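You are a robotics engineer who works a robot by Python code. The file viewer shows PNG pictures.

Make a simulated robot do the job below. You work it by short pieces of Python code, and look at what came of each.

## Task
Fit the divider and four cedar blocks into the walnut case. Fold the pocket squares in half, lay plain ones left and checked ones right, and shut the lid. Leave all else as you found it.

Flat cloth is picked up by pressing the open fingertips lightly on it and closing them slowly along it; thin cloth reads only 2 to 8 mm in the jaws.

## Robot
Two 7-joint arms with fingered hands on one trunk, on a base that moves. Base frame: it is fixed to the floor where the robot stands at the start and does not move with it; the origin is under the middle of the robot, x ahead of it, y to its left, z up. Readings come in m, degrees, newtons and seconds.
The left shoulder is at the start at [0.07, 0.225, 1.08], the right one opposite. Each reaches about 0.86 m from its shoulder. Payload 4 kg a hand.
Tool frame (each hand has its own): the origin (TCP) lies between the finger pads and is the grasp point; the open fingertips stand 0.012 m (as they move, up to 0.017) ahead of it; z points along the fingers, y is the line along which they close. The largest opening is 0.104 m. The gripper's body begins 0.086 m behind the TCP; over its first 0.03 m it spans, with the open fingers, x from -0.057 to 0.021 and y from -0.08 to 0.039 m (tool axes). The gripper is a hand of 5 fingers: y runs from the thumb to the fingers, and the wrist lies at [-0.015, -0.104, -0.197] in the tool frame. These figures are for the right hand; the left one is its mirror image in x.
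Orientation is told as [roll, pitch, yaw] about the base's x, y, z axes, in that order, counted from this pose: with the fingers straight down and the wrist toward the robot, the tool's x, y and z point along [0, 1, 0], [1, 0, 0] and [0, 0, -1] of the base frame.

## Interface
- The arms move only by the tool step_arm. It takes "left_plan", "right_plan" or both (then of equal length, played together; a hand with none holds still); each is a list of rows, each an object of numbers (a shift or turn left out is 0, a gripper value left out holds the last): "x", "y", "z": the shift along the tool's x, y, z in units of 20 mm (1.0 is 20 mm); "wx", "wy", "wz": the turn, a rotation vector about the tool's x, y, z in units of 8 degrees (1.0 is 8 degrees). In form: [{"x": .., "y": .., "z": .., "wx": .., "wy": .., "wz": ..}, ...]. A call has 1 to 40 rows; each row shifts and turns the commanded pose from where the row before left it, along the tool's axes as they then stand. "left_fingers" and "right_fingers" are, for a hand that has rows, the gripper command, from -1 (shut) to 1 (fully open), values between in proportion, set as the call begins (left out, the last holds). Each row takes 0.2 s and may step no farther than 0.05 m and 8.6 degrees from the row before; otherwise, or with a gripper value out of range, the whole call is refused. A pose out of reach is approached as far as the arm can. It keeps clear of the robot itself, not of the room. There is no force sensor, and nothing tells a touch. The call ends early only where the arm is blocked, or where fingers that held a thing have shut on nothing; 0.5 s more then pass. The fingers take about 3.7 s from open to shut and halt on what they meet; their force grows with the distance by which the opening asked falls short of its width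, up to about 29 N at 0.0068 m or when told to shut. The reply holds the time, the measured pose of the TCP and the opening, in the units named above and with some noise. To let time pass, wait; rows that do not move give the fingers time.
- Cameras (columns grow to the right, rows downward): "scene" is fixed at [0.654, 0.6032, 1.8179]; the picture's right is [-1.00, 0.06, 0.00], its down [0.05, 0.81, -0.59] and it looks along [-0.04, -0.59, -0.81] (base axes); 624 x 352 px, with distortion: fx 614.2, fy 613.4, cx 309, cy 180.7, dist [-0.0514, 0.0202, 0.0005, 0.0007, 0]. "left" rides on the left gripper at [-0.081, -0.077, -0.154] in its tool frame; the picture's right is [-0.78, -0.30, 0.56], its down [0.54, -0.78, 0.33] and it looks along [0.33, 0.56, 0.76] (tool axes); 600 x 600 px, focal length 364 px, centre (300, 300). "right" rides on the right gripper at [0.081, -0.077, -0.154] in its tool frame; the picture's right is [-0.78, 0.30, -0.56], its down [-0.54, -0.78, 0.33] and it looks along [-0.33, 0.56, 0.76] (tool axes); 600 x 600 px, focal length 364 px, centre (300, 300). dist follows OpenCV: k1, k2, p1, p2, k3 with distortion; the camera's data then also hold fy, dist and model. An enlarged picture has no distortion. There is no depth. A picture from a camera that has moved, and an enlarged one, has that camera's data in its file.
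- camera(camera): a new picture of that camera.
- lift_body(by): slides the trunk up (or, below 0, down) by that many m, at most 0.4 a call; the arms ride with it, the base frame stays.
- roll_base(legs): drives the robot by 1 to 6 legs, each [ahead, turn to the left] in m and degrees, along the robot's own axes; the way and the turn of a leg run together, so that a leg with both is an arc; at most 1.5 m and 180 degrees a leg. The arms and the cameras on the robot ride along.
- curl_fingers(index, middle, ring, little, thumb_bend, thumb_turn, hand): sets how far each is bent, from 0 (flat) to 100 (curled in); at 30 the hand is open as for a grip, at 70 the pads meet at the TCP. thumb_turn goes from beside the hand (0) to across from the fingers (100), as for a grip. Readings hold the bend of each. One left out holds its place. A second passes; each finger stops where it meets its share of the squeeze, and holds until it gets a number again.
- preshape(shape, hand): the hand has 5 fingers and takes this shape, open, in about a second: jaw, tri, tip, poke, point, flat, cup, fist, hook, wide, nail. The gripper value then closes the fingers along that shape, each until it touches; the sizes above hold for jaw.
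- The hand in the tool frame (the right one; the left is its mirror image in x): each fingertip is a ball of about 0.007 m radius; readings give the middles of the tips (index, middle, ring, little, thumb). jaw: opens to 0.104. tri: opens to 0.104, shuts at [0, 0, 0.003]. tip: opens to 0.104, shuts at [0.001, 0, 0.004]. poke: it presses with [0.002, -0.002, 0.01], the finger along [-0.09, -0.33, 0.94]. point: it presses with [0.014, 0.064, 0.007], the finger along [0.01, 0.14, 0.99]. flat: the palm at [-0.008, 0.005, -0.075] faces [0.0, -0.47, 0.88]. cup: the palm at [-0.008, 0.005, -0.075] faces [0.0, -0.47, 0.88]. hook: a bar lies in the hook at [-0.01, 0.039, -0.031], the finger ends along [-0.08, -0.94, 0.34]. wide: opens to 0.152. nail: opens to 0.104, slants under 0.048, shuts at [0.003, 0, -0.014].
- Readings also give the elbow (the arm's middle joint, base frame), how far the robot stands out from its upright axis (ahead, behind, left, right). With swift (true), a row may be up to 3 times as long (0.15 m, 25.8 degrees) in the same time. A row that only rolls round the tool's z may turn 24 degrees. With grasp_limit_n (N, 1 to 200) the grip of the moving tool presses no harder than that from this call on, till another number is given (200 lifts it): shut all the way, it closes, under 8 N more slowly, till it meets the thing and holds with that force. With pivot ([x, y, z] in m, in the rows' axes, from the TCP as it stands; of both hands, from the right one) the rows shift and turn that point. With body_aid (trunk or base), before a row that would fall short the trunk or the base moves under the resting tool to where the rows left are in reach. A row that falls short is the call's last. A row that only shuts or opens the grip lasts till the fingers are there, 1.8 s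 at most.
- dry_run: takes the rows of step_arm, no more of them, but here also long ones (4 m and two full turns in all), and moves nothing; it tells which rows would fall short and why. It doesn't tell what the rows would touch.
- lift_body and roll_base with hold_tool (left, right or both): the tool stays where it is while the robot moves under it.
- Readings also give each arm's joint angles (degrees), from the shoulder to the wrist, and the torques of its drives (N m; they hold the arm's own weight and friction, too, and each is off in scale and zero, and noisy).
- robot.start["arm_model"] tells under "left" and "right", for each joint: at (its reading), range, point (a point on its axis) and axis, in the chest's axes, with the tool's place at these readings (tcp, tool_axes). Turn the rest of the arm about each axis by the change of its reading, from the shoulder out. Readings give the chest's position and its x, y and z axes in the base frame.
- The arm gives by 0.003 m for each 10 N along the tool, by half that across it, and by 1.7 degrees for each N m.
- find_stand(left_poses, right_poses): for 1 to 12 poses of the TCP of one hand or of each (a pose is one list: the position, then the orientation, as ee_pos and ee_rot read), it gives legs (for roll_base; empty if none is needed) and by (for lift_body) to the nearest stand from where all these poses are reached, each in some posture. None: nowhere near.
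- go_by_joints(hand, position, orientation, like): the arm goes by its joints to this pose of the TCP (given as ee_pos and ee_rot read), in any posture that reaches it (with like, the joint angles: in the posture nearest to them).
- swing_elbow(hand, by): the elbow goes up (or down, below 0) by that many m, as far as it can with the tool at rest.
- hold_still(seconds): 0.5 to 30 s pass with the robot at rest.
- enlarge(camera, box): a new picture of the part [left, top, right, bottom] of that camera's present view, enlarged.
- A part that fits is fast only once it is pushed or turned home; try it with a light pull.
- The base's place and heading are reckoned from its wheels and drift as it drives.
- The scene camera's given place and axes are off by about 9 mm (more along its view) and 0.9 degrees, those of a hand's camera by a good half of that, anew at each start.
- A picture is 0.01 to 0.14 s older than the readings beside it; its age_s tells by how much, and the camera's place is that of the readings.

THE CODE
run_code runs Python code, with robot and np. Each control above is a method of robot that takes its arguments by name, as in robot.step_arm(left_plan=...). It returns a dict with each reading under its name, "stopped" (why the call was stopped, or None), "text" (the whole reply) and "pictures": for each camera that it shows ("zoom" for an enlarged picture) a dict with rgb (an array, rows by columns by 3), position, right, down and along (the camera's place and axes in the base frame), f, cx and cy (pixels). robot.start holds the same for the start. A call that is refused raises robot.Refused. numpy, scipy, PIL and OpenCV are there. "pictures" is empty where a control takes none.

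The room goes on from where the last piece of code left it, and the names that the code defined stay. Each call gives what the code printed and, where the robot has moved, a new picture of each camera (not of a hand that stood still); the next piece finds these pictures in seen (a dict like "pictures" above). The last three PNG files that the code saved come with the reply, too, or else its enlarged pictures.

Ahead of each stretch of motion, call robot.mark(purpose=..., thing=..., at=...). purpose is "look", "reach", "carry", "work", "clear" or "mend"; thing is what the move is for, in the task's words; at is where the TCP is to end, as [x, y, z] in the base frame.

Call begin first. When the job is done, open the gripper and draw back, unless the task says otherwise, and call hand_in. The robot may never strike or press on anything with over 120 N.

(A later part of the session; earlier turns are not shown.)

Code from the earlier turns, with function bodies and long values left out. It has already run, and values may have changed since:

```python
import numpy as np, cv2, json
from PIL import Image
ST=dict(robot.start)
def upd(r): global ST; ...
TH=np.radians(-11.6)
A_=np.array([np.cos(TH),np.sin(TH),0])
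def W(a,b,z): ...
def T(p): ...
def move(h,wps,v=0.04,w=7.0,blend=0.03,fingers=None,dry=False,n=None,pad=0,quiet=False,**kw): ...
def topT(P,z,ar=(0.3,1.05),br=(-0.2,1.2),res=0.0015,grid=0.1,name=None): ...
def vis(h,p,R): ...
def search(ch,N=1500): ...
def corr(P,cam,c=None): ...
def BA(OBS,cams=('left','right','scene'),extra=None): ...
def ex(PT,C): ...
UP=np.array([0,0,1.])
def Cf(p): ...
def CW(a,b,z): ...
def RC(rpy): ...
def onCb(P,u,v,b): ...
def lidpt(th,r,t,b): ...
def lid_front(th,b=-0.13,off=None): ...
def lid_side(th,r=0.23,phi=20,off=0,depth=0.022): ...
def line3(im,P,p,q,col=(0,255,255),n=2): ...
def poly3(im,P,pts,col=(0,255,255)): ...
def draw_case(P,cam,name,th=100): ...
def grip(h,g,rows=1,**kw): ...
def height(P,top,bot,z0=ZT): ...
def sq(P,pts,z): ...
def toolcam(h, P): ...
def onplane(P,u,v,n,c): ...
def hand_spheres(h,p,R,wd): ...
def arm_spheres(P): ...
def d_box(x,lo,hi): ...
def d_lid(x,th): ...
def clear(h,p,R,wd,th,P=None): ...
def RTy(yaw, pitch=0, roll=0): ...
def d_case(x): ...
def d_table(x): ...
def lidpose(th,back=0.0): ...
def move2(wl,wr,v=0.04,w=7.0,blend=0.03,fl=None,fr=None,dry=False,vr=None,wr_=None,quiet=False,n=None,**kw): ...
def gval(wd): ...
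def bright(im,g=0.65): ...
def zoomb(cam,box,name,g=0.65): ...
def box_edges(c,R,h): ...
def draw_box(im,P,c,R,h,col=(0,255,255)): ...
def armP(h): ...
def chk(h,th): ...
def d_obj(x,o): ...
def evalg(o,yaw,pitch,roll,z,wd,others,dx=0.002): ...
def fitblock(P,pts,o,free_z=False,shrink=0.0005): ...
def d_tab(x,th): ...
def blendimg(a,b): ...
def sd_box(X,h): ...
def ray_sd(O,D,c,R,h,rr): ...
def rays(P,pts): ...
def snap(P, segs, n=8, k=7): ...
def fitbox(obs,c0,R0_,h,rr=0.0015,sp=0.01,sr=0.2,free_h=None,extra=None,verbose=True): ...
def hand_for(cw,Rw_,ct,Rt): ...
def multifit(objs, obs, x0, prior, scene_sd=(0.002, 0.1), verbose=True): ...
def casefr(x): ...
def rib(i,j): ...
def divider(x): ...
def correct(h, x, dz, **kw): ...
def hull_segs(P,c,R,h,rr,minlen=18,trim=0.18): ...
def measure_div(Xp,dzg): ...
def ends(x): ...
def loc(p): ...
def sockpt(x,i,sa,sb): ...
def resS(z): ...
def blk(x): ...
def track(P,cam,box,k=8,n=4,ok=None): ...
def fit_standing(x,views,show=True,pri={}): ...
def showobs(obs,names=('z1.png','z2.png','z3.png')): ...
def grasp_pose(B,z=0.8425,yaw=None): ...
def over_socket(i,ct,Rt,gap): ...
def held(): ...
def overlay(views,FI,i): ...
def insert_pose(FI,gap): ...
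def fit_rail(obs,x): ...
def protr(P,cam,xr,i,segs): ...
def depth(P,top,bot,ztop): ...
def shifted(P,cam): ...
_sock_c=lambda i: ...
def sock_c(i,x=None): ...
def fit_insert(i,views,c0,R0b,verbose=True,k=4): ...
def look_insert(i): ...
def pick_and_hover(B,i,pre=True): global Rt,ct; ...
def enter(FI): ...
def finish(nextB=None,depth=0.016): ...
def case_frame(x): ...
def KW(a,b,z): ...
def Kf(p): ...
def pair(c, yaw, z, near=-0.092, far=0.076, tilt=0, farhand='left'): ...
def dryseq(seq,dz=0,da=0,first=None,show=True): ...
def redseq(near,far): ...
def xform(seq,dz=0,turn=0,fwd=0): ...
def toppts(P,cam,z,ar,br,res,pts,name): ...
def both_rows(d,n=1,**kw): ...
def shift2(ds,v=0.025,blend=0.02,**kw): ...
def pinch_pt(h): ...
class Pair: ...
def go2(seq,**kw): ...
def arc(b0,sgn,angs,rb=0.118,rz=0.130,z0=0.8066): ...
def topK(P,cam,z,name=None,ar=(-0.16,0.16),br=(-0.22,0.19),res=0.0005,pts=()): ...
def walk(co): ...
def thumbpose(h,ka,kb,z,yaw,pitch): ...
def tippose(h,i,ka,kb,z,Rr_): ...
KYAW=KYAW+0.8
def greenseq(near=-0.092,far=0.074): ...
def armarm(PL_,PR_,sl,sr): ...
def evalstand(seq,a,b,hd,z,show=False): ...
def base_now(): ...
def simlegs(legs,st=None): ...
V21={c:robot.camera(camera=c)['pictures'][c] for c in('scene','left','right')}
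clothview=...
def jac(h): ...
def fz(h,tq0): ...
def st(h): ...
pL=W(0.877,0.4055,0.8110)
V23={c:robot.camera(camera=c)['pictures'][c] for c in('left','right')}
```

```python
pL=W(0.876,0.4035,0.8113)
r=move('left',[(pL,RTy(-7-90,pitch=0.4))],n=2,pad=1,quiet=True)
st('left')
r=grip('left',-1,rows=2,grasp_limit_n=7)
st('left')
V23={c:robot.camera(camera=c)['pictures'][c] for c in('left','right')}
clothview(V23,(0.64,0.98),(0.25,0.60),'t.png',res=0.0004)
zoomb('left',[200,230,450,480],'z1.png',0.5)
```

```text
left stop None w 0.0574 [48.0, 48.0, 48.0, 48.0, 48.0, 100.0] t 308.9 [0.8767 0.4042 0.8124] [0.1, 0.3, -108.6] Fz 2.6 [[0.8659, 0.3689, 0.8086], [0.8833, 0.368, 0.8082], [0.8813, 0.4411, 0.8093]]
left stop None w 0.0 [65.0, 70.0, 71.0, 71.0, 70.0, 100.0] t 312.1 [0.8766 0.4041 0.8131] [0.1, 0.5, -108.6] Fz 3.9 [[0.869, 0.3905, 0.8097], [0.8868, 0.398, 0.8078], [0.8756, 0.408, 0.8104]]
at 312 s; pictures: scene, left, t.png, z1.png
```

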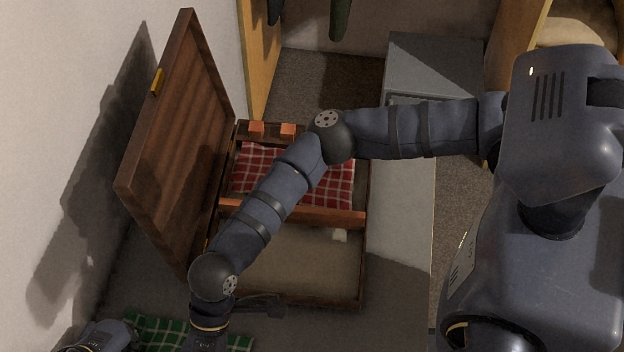

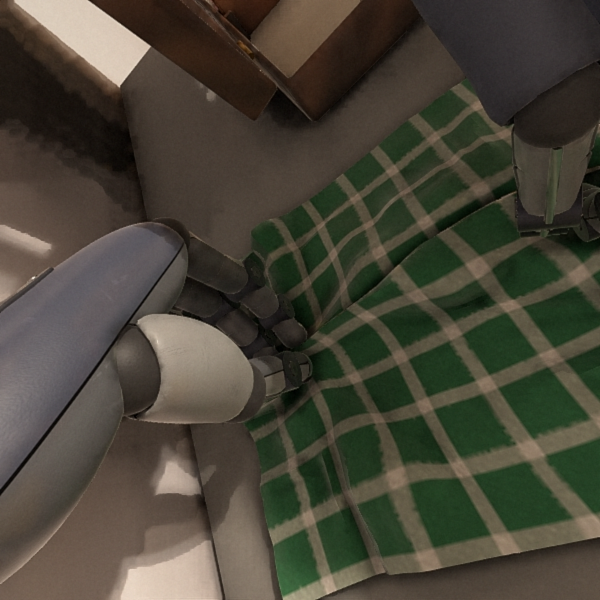

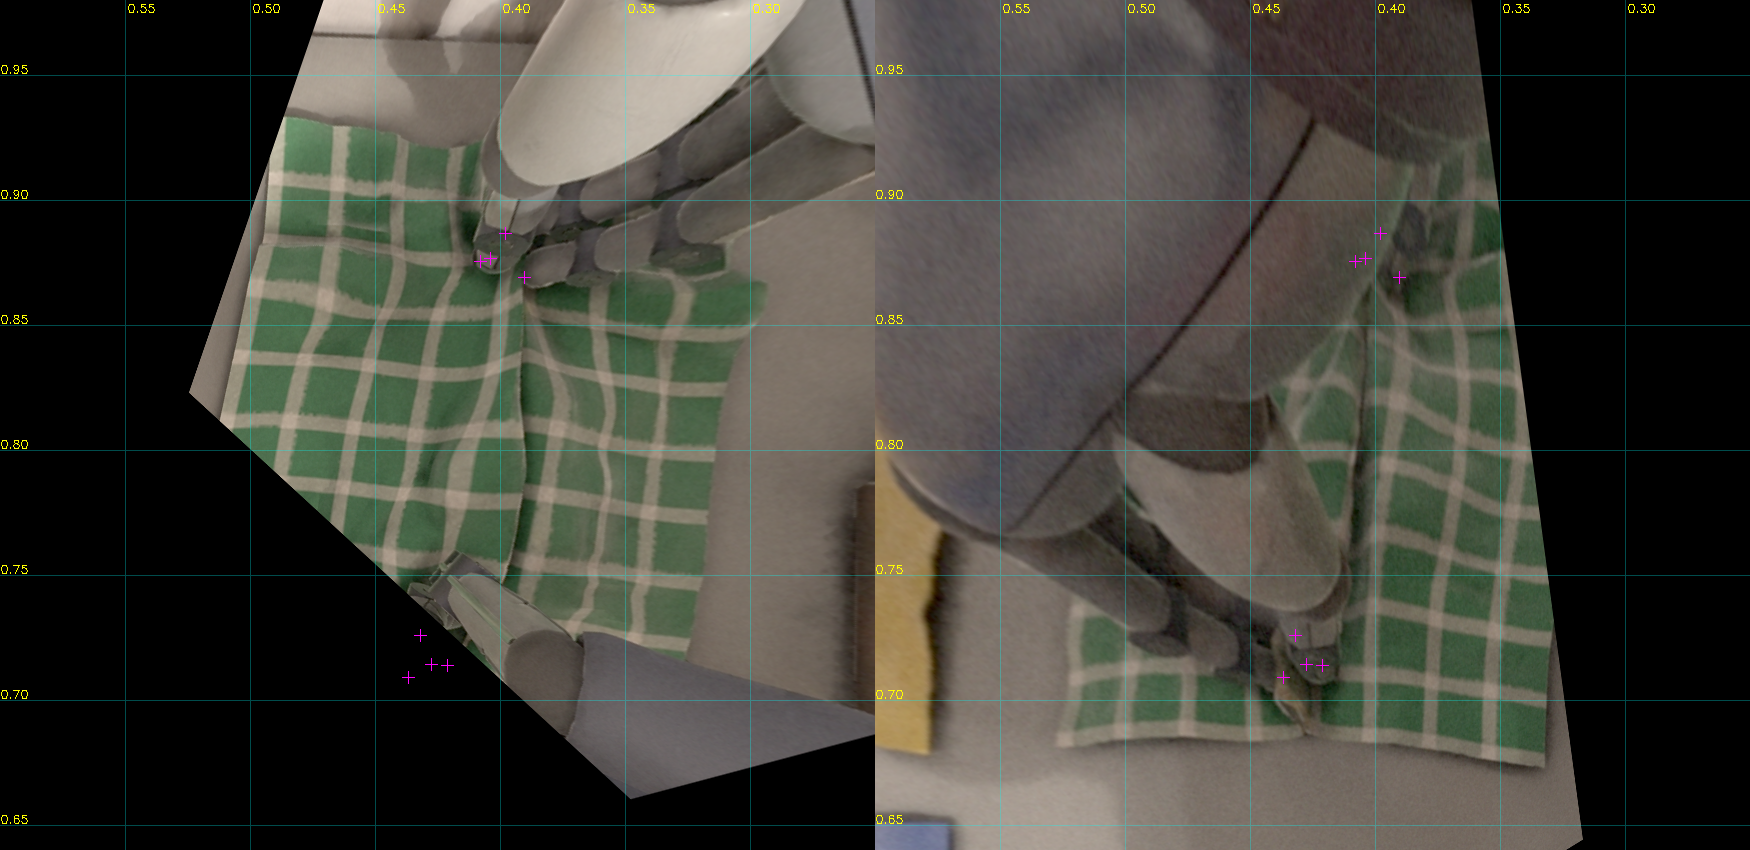

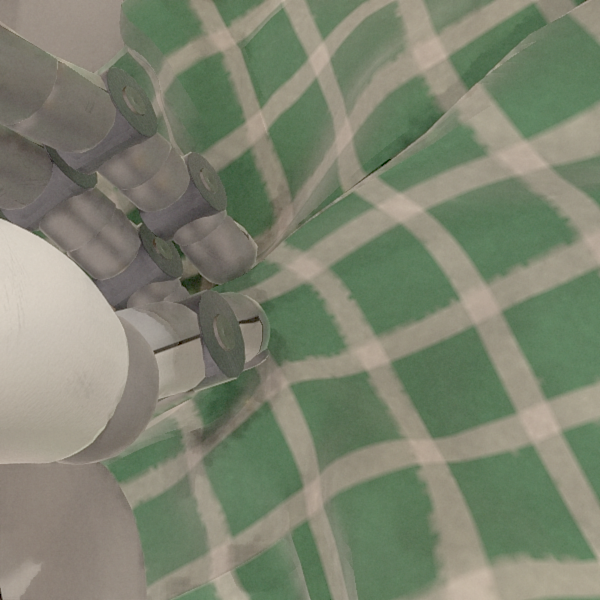

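```python
PP=Pair(0.093)
print(np.round(T(PP.o),4),np.degrees(np.arctan2(PP.F[1,0],PP.F[0,0])-TH))
y0=np.degrees(np.arctan2(PP.F[1,0],PP.F[0,0])-TH)
seq=[PP.at(PP.o+UP*0.045-A_*0.004,y0,spread=0.001),PP.at(PP.o+UP*0.125-A_*0.03,y0+2,spread=0.002),PP.at(W(0.665,0.385,0.965),KYAW-1,spread=0.003)]
r=go2(seq,dry=True,v=0.022,blend=0.04)
if 'every row' in r['text']:
    robot.mark(purpose='carry',thing='green checked pocket square',at=KW(0.08,-0.12,0.83).tolist())
    r=go2(seq,v=0.022,blend=0.04)
    V24={c:robot.camera(camera=c)['pictures'][c] for c in('scene','left','right')}
    Image.fromarray(np.hstack([bright(V24['left']['rgb'],0.6),bright(V24['right']['rgb'],0.6)])).save('h.png')
    Image.fromarray(np.hstack([topK(V24['left'],'left',0.8525,br=(-0.25,0.25),ar=(-0.18,0.18)),topK(V24['left'],'left',0.8066,br=(-0.25,0.25),ar=(-0.18,0.18))])).save('k.png')
```

```text
[0.8061 0.4127 0.8127] -9.358839734120236
13 every row is in reach
left fingertips at the last pose, as now bent (base frame): [[0.793, 0.219, 0.96], [0.811, 0.226, 0.958], [0.828, 0.224, 0.963], [0.842, 0.219, 0.975], [0.799, 0.234, 0.96]]
right fingertips at the last pose, as now bent (base frame): [[0.632, 0.273, 0.959], [0.648, 0.268, 0.959], [0.664, 0.261, 0.963], [0.678, 0.26, 0.975], [0.636, 0.257, 0.96]]
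left pos [0.8007 0.2319 0.9635] T [0.7377 0.3882 0.9635] rot [0.0, 0.3, -99.7] w 0.0 q [93.4, 67.3, -86.7, 113.2, 111.9, -63.2, -31.3] elb [0.718, 0.618, 1.131]
right pos [0.6364 0.2619 0.9633] T [0.5707 0.3845 0.9633] rot [-0.1, 0.5, 82.9] w 0.0 q [91.3, 4.5, -83.9, 108.6, 96.2, -59.0, -5.2] elb [0.557, -0.14, 1.131]
stopped None clock 315.4 chest [0.2971, 0.2422, 1.1213] base [0.2952, 0.2426, -25.6]
at 316 s; pictures: scene, right, left, h.png, k.png
```

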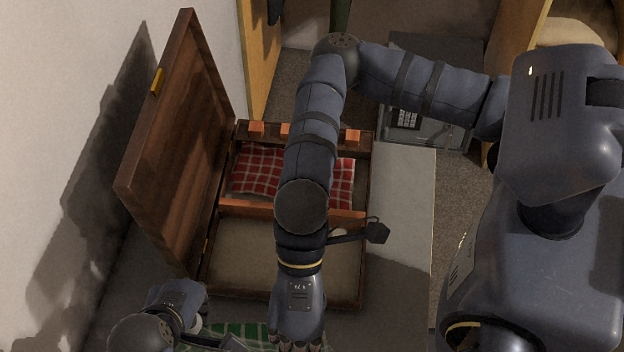

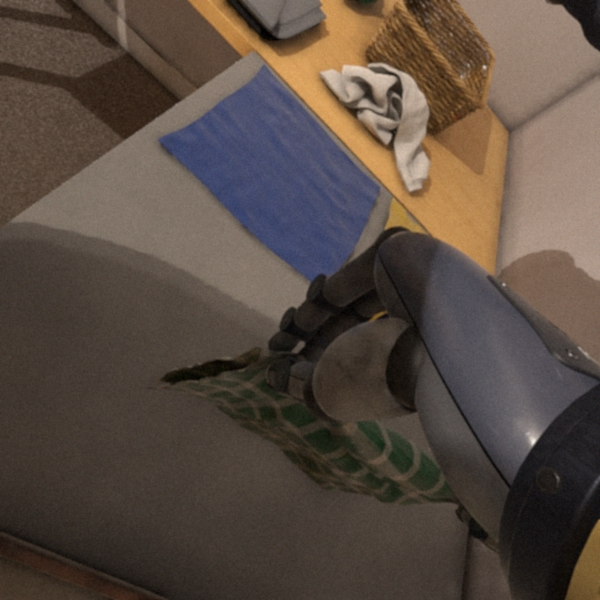

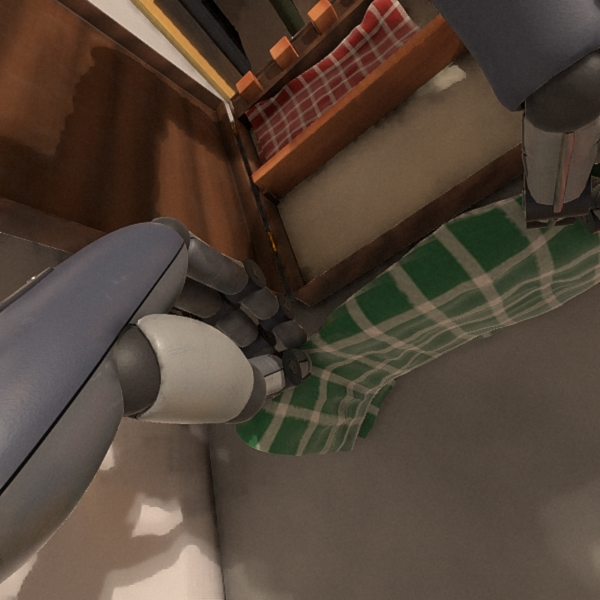

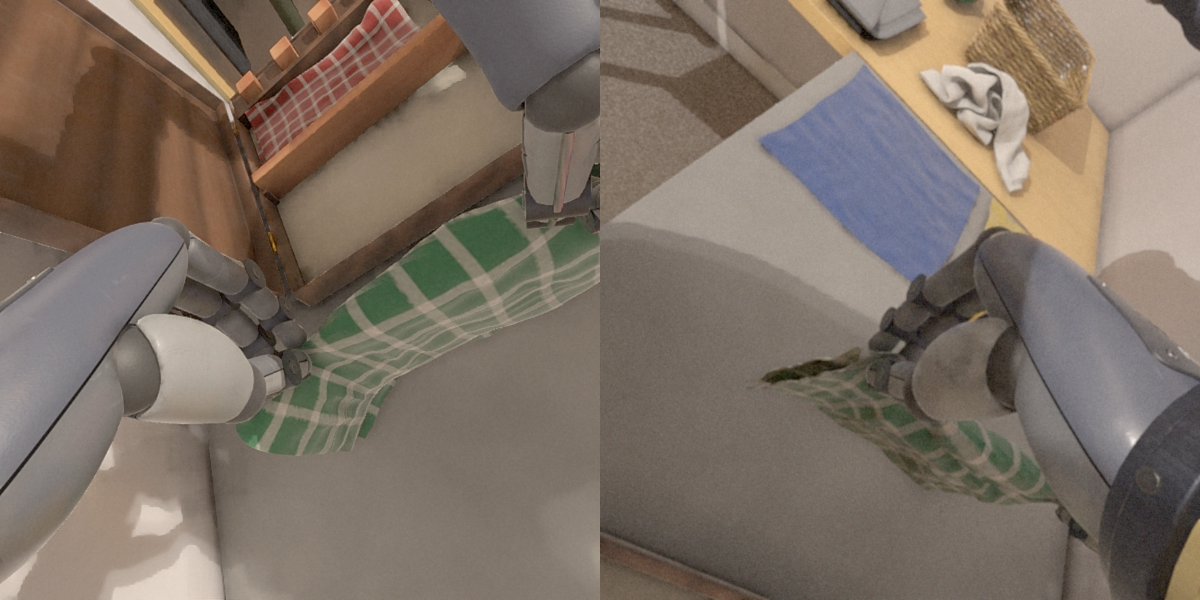

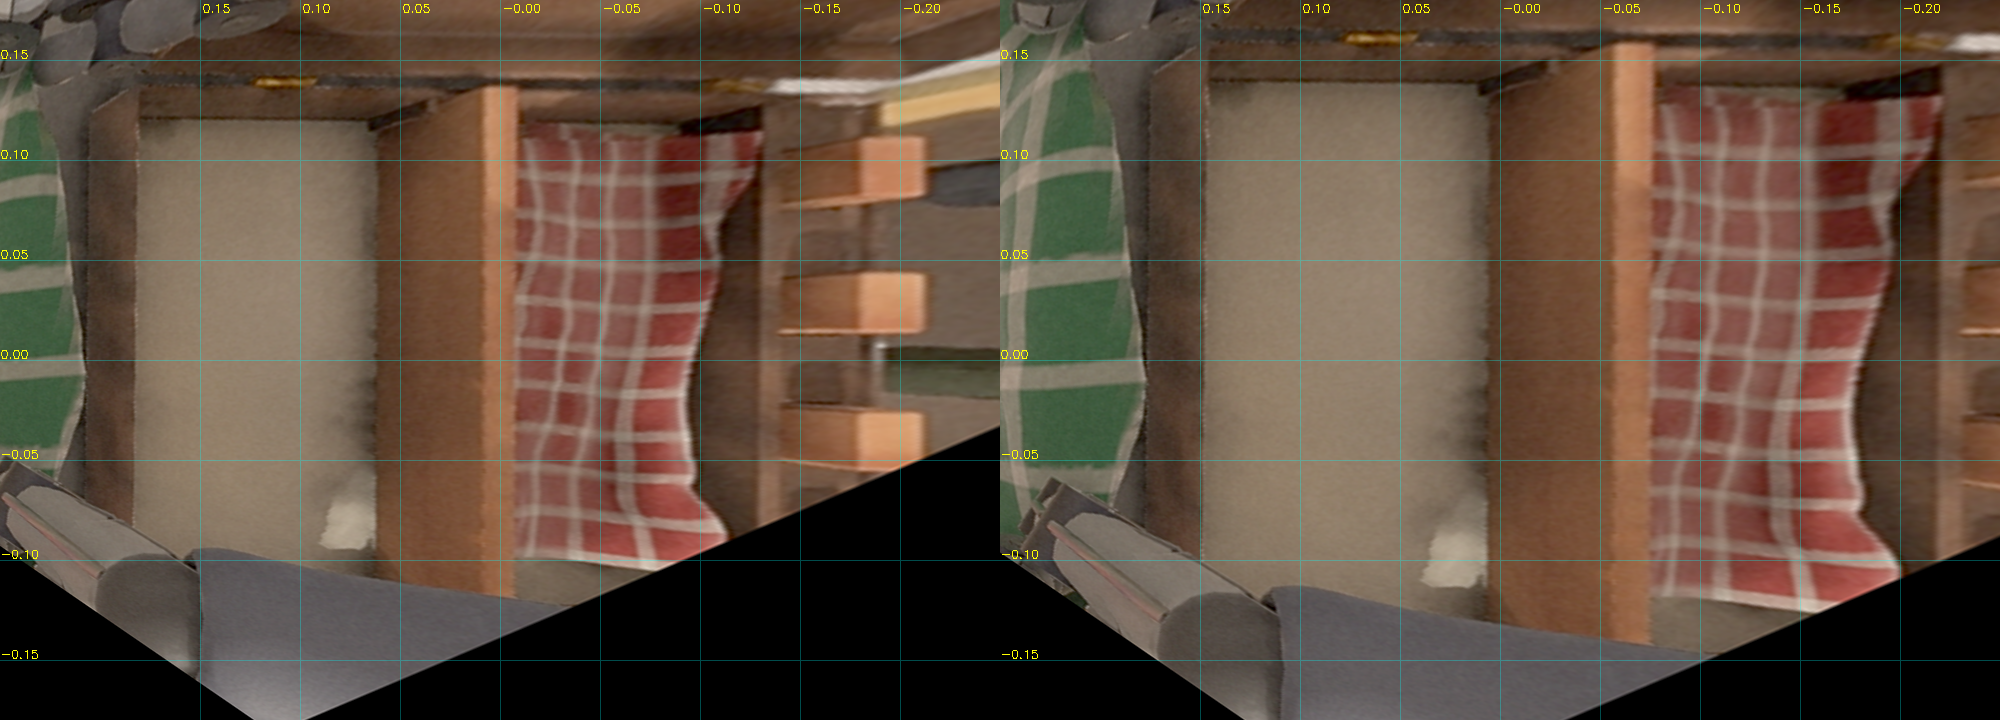

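```python
KO=KW(-0.004,0,0);H0=KW(0.149,0,0.8385)
KA=0.003
def lay(P_,pts,ka=None,spread=0.003):
    return [P_.at(KW(KA if ka is None else ka,kb,z),KYAW,tilt=t,spread=spread) for kb,z,t in pts]
seq=lay(PP,[(0.19,0.972,0),(0.06,0.952,4),(0.015,0.91,8),(-0.04,0.882,8),(-0.085,0.85,6)])
for s in seq[-2:]:
    for h,(p,R) in zip(('left','right'),s): print(h,np.round(Kf(p),3),clear(h,p,R,0.0,100))
r=go2(seq,dry=True,v=0.022,blend=0.03)
if 'every row' in r['text']:
    r=go2(seq,v=0.022,blend=0.03)
    V25={c:robot.camera(camera=c)['pictures'][c] for c in('scene','left','right')}
    Image.fromarray(np.hstack([bright(V25['left']['rgb'],0.6),bright(V25['right']['rgb'],0.6)])).save('h.png')
    Image.fromarray(np.hstack([topK(V25[c],c,0.84,br=(-0.22,0.12),ar=(-0.18,0.18)) for c in('left','right')])).save('k.png')
```

```text
left [ 0.076 -0.037  0.883] {'hand_lid': 0.051, 'wall': 0.186, 'table': 0.068}
right [-0.091 -0.04   0.882] {'hand_lid': 0.199, 'wall': 0.341, 'table': 0.068}
left [ 0.076 -0.082  0.851] {'hand_lid': 0.03, 'wall': 0.186, 'table': 0.036}
right [-0.091 -0.085  0.85 ] {'hand_lid': 0.193, 'wall': 0.34, 'table': 0.036}
21 every row is in reach
left fingertips at the last pose, as now bent (base frame): [[0.696, -0.153, 0.845], [0.714, -0.147, 0.845], [0.731, -0.149, 0.85], [0.745, -0.155, 0.861], [0.702, -0.14, 0.848]]
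right fingertips at the last pose, as now bent (base frame): [[0.534, -0.103, 0.847], [0.551, -0.108, 0.847], [0.567, -0.115, 0.85], [0.581, -0.116, 0.863], [0.539, -0.119, 0.847]]
left pos [ 0.7037 -0.1424  0.8497] T [0.718  0.002  0.8497] rot [0.5, 6.4, -98.5] w 0.0 q [86.4, -1.7, -96.7, 68.1, 90.4, -52.0, -3.3] elb [0.74, 0.244, 1.098]
right pos [ 0.5394 -0.1129  0.8499] T [ 0.5511 -0.0021  0.8499] rot [-0.5, -5.2, 84.3] w 0.0 q [65.9, 69.4, -77.0, 114.6, 118.9, -69.3, -75.1] elb [0.243, -0.317, 1.07]
stopped None clock 321.2 chest [0.2968, 0.2418, 1.1207] base [0.2952, 0.2426, -25.6]
at 321 s; pictures: scene, right, left, h.png, k.png
```

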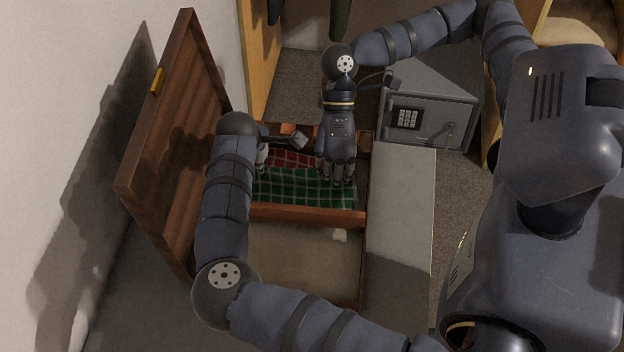

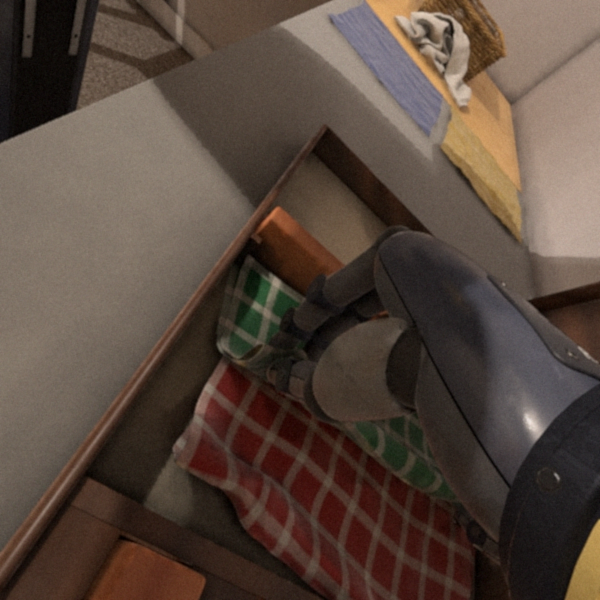

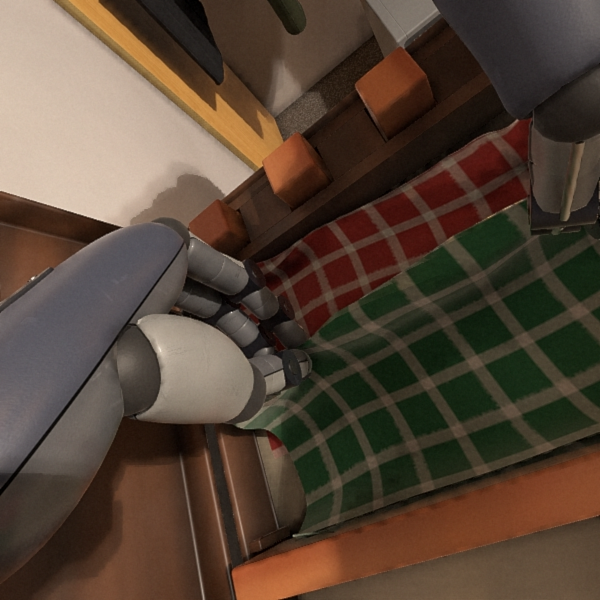

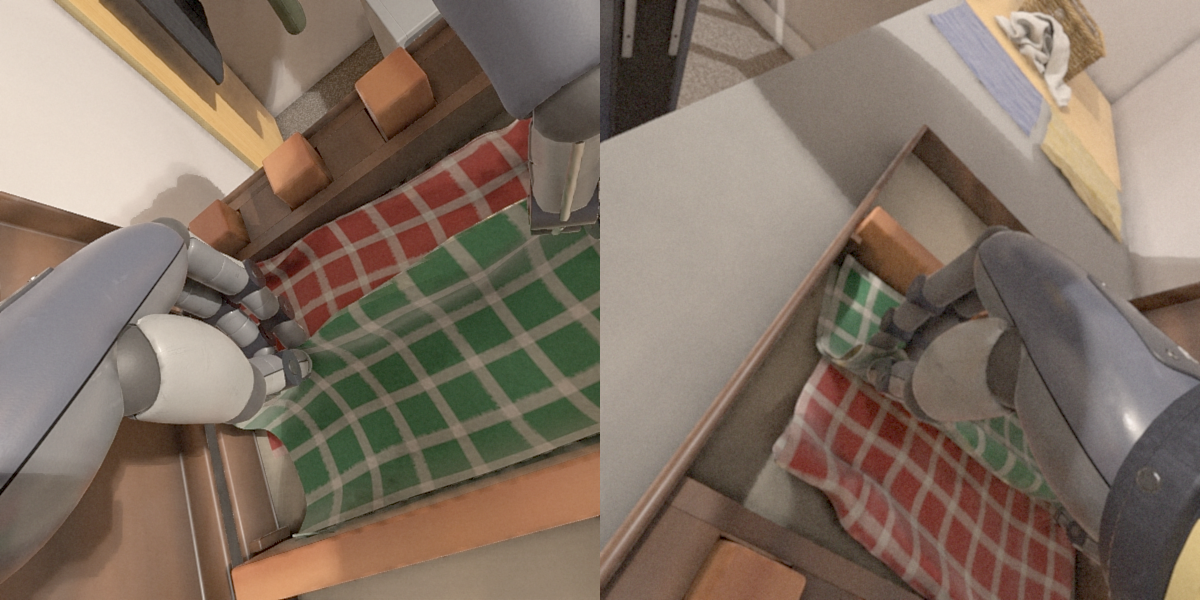

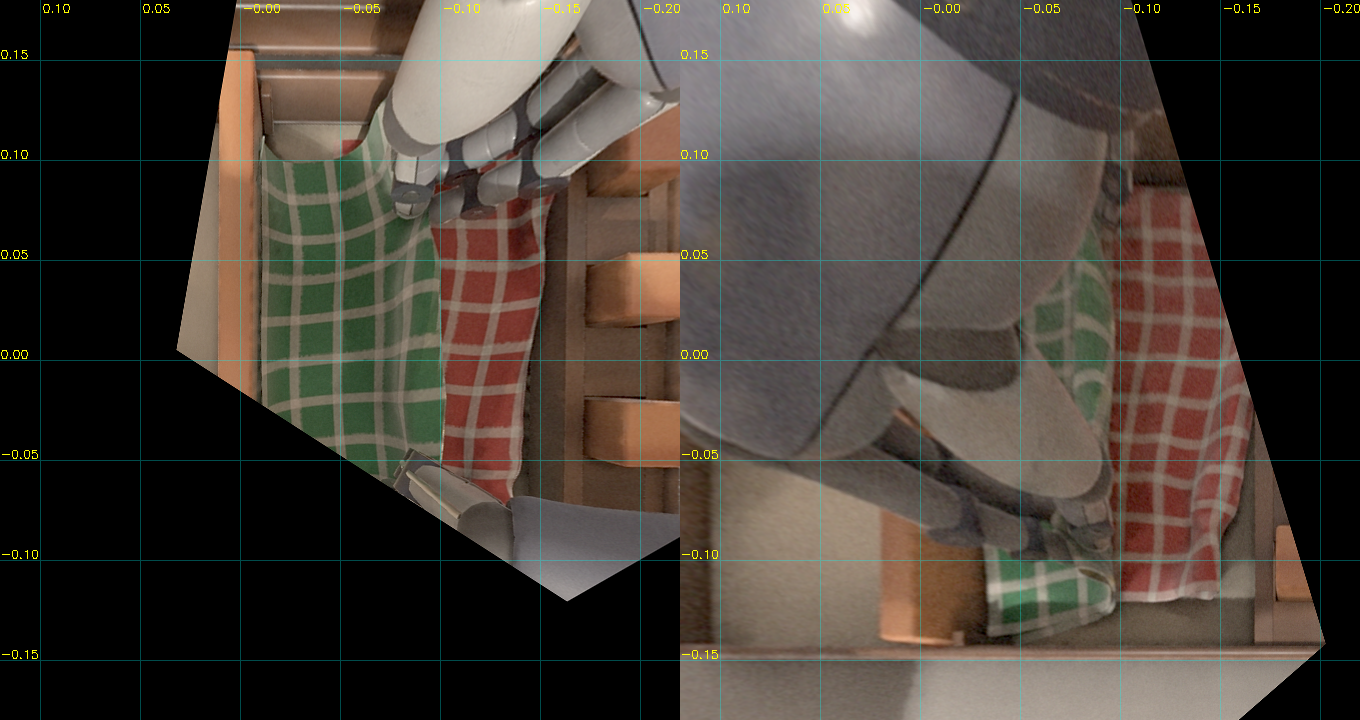

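```python
seq=lay(PP,[(-0.105,0.834,5),(-0.118,0.828,4)],ka=0.004)
r=go2(seq,v=0.012,blend=0.015)
V25={c:robot.camera(camera=c)['pictures'][c] for c in('scene','left','right')}
Image.fromarray(np.hstack([bright(V25['left']['rgb'],0.6),bright(V25['right']['rgb'],0.6)])).save('h.png')
Image.fromarray(np.hstack([topK(V25[c],c,0.812,br=(-0.22,0.12),ar=(-0.18,0.18)) for c in('left','right')])).save('k.png')
```

```text
left pos [ 0.6966 -0.1744  0.8292] T [ 0.7174 -0.0308  0.8292] rot [0.4, 4.8, -98.5] w 0.0 q [81.9, -7.3, -94.0, 59.5, 87.7, -51.4, -6.7] elb [0.72, 0.219, 1.072]
right pos [ 0.5329 -0.1458  0.828 ] T [ 0.5513 -0.0357  0.828 ] rot [0.0, -3.8, 84.2] w 0.0 q [64.0, 70.8, -77.4, 110.1, 118.6, -71.0, -80.8] elb [0.234, -0.316, 1.067]
stopped None clock 322.6 chest [0.2968, 0.2418, 1.1191] base [0.2952, 0.2426, -25.6]
at 323 s; pictures: scene, right, left, h.png, k.png
```

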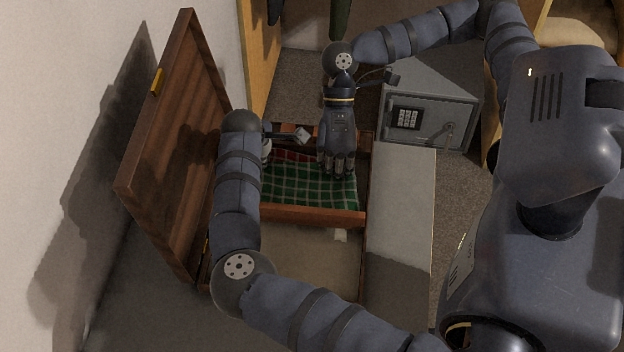

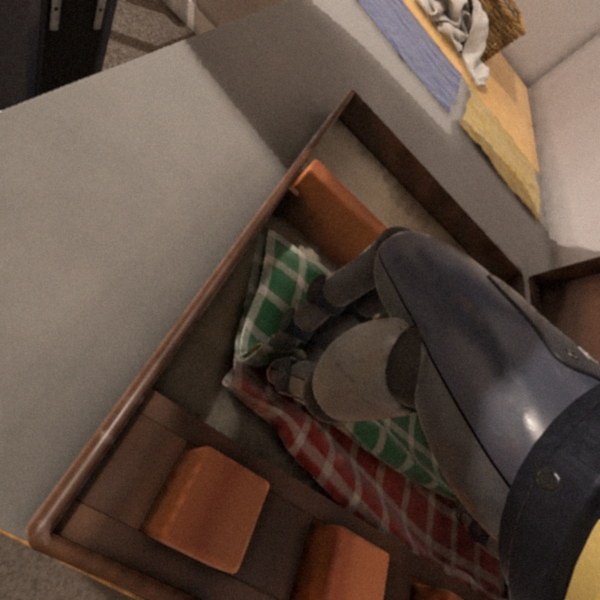

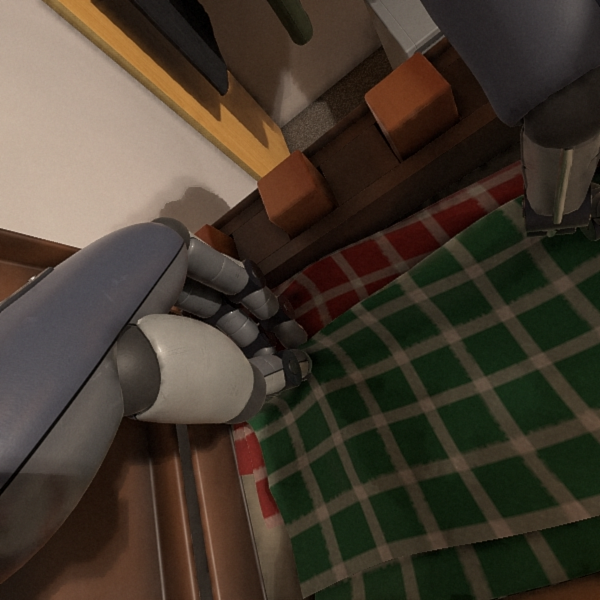

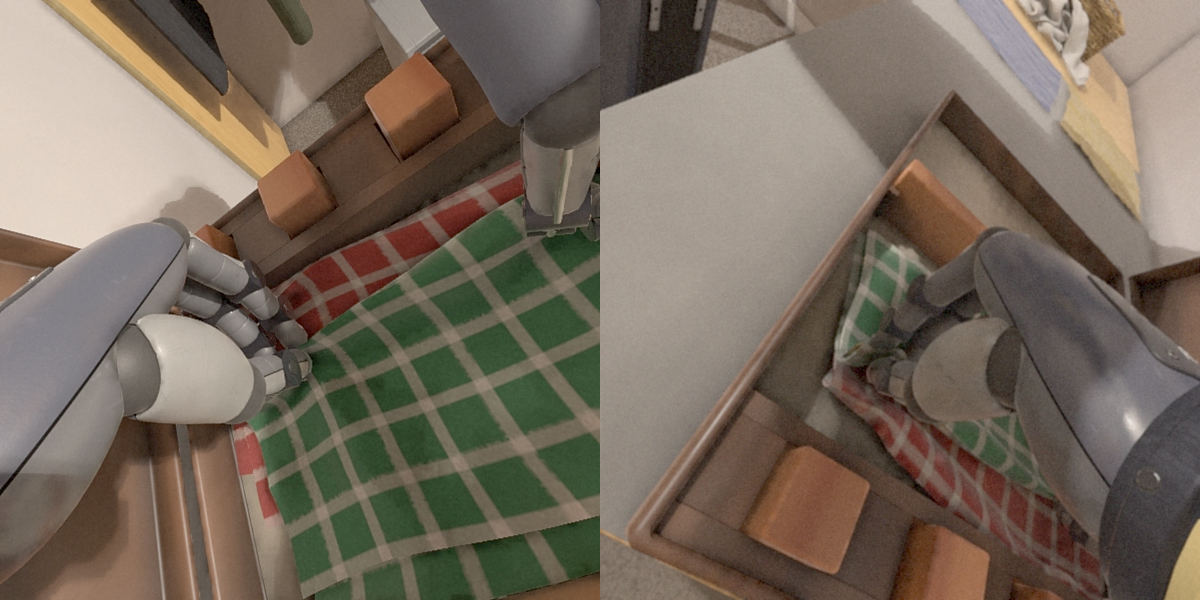

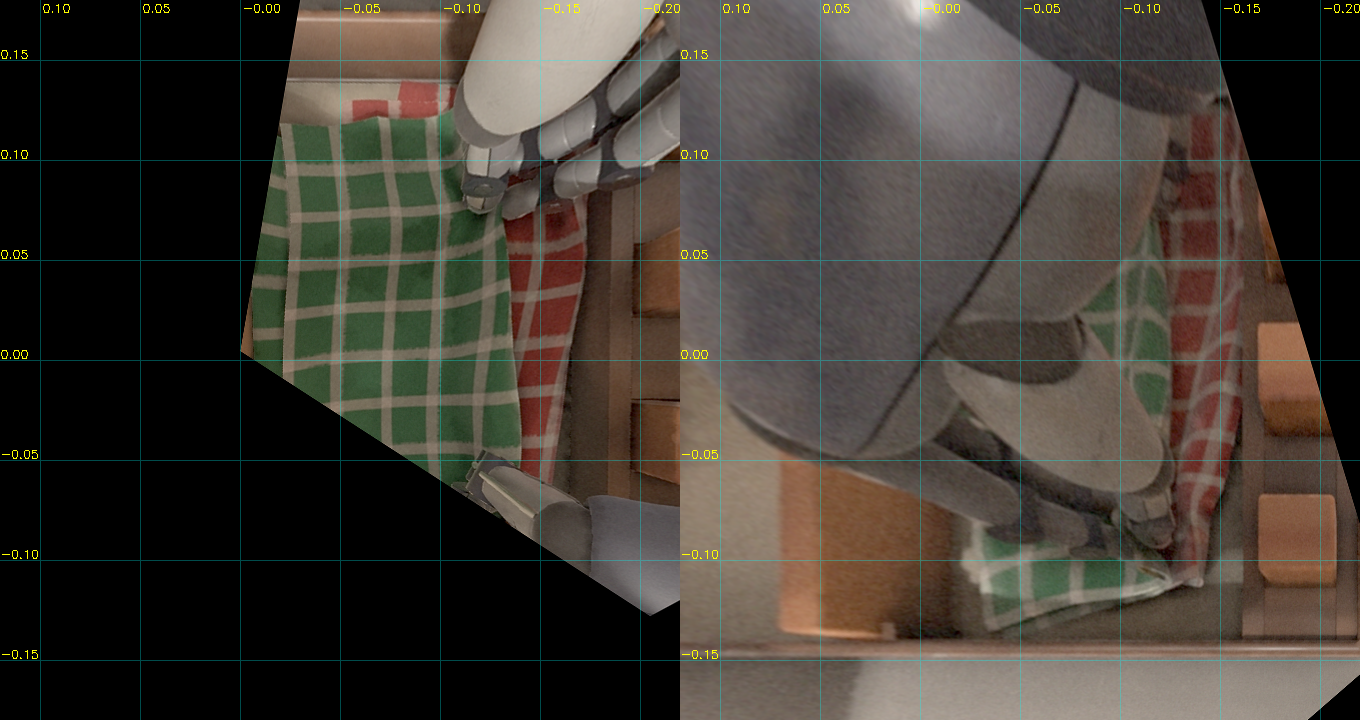

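```python
seq=lay(PP,[(-0.131,0.828,-3)],ka=0.005)
r=go2(seq,n=3,quiet=True)
V25={c:robot.camera(camera=c)['pictures'][c] for c in('left','right')}
robot.mark(purpose='clear',thing='green checked pocket square',at=KW(0.07,-0.06,0.93).tolist())
r=upd(robot.step_arm(left_plan=[dict(x=0.)]*4,right_plan=[dict(x=0.)]*4,left_fingers=gval(0.018),right_fingers=gval(0.018),grasp_limit_n=15))
print(ST['left_gripper_width'],ST['right_gripper_width'])
seq=lay(PP,[(-0.131,0.865,-3),(-0.07,0.925,0)],ka=0.002)
r=go2(seq,v=0.025,blend=0.02)
V26={c:robot.camera(camera=c)['pictures'][c] for c in('scene','left','right')}
Image.fromarray(np.hstack([bright(V26['left']['rgb'],0.6),bright(V26['right']['rgb'],0.6)])).save('h.png')
Image.fromarray(np.hstack([topK(V25['left'],'left',0.812,br=(-0.22,0.05),ar=(-0.18,0.18))]+[topK(V26[c],c,0.812,br=(-0.22,0.05),ar=(-0.18,0.18)) for c in('left','right')])).save('k.png')
```

```text
0.0179 0.0187
left pos [ 0.7037 -0.1265  0.9257] T [0.7148 0.0176 0.9257] rot [0.0, 0.4, -98.3] w 0.0179 q [89.6, 5.9, -88.9, 79.0, 89.0, -54.3, 0.6] elb [0.761, 0.283, 1.119]
right pos [ 0.5396 -0.098   0.9251] T [0.5483 0.0125 0.9251] rot [0.1, 0.7, 84.3] w 0.0187 q [75.8, 67.5, -72.9, 120.7, 118.3, -76.9, -59.7] elb [0.26, -0.32, 1.091]
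stopped None clock 327.1 chest [0.2968, 0.2417, 1.1209] base [0.2952, 0.2426, -25.6]
at 327 s; pictures: scene, right, left, h.png, k.png
```

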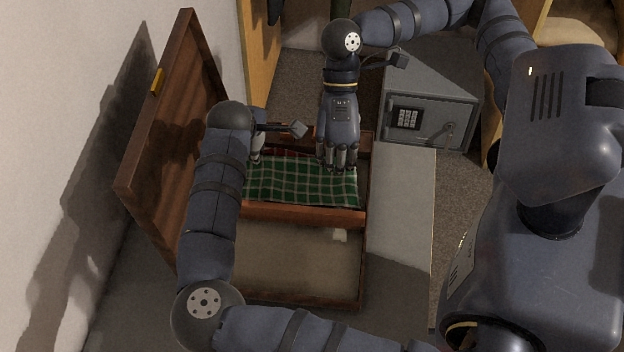

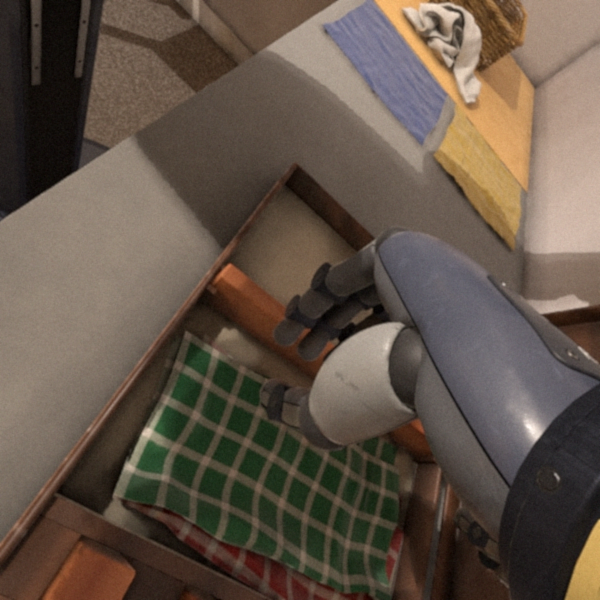

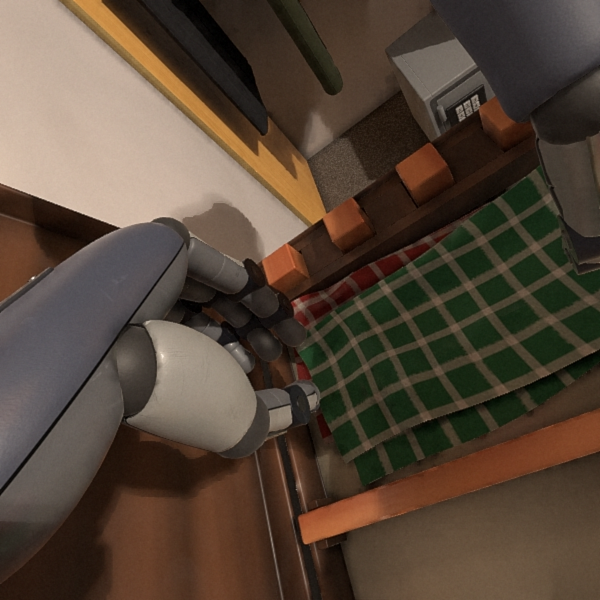

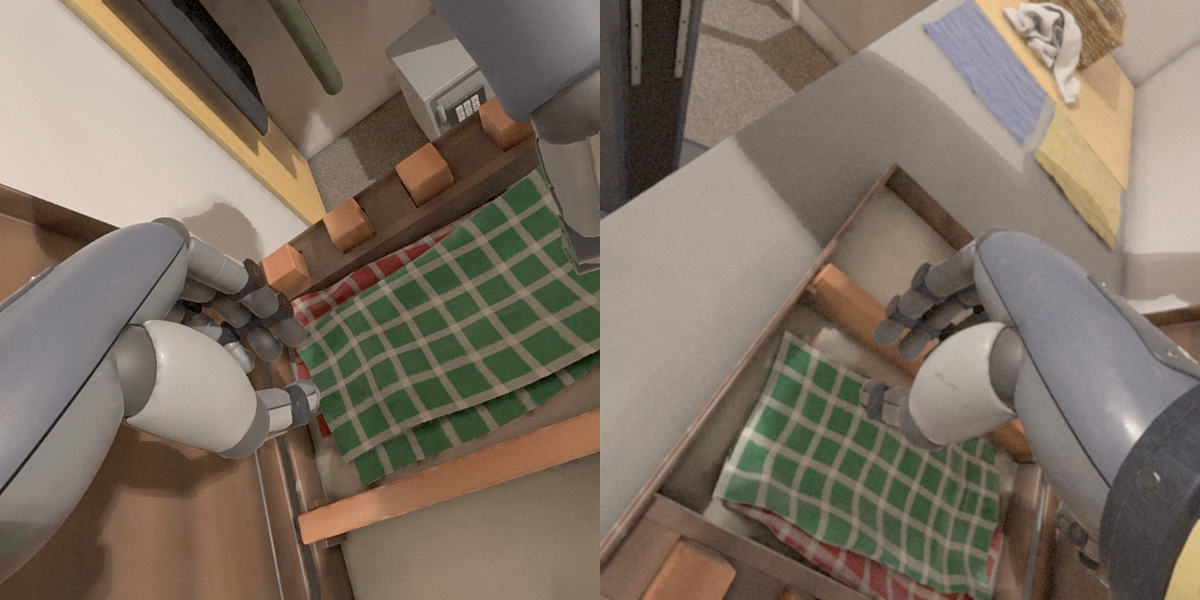

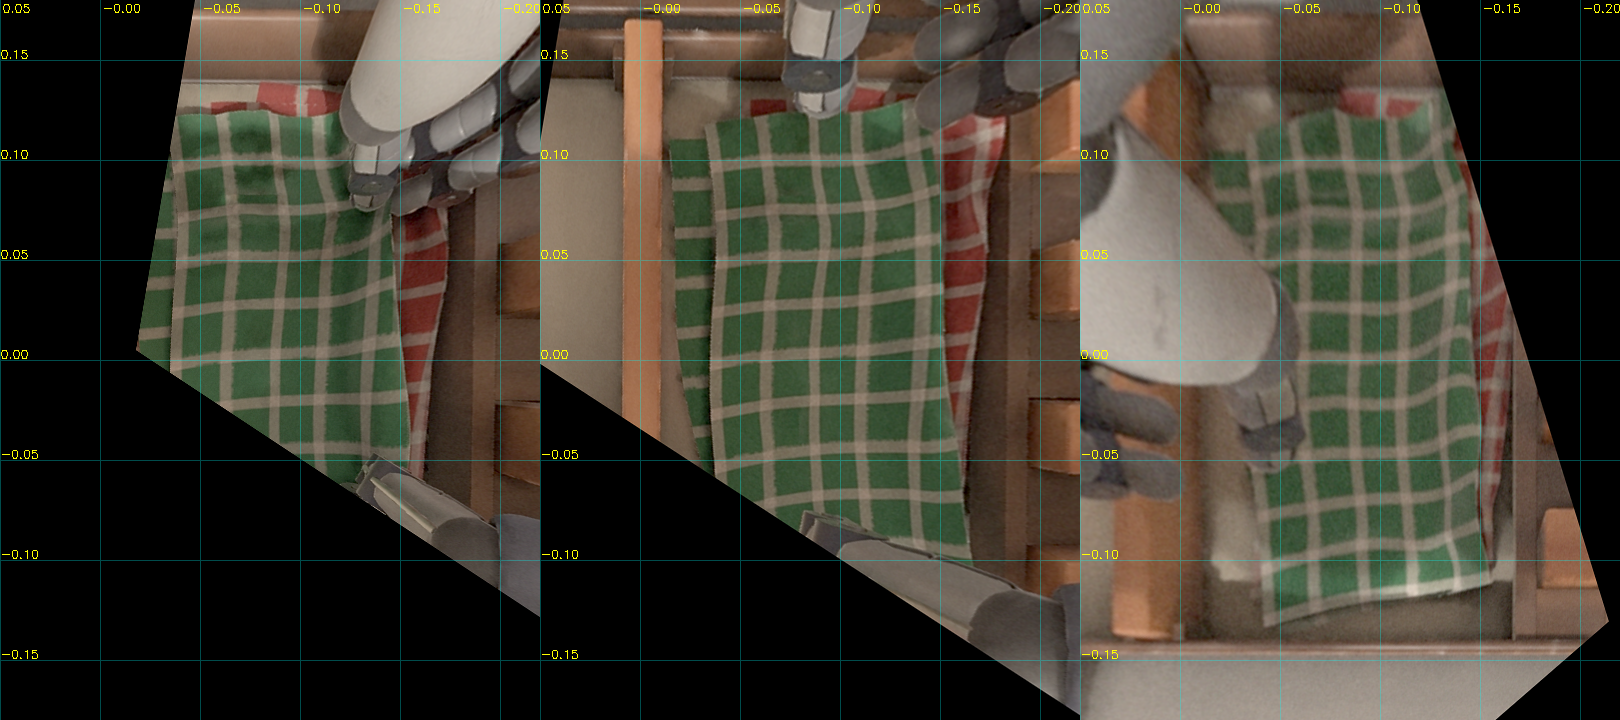

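```python
ims=[]
for V_ in (V21,V23,V24):
    P_=dict(V_['right']);P_['rgb']=bright(P_['rgb'],0.7)
    ims.append(topT(corr(P_,'right'),0.803,ar=(0.35,1.0),br=(0.5,0.95),res=0.0008,grid=0.05))
Image.fromarray(np.hstack(ims)).save('t.png')
```

```text
at 327 s; pictures: t.png
```

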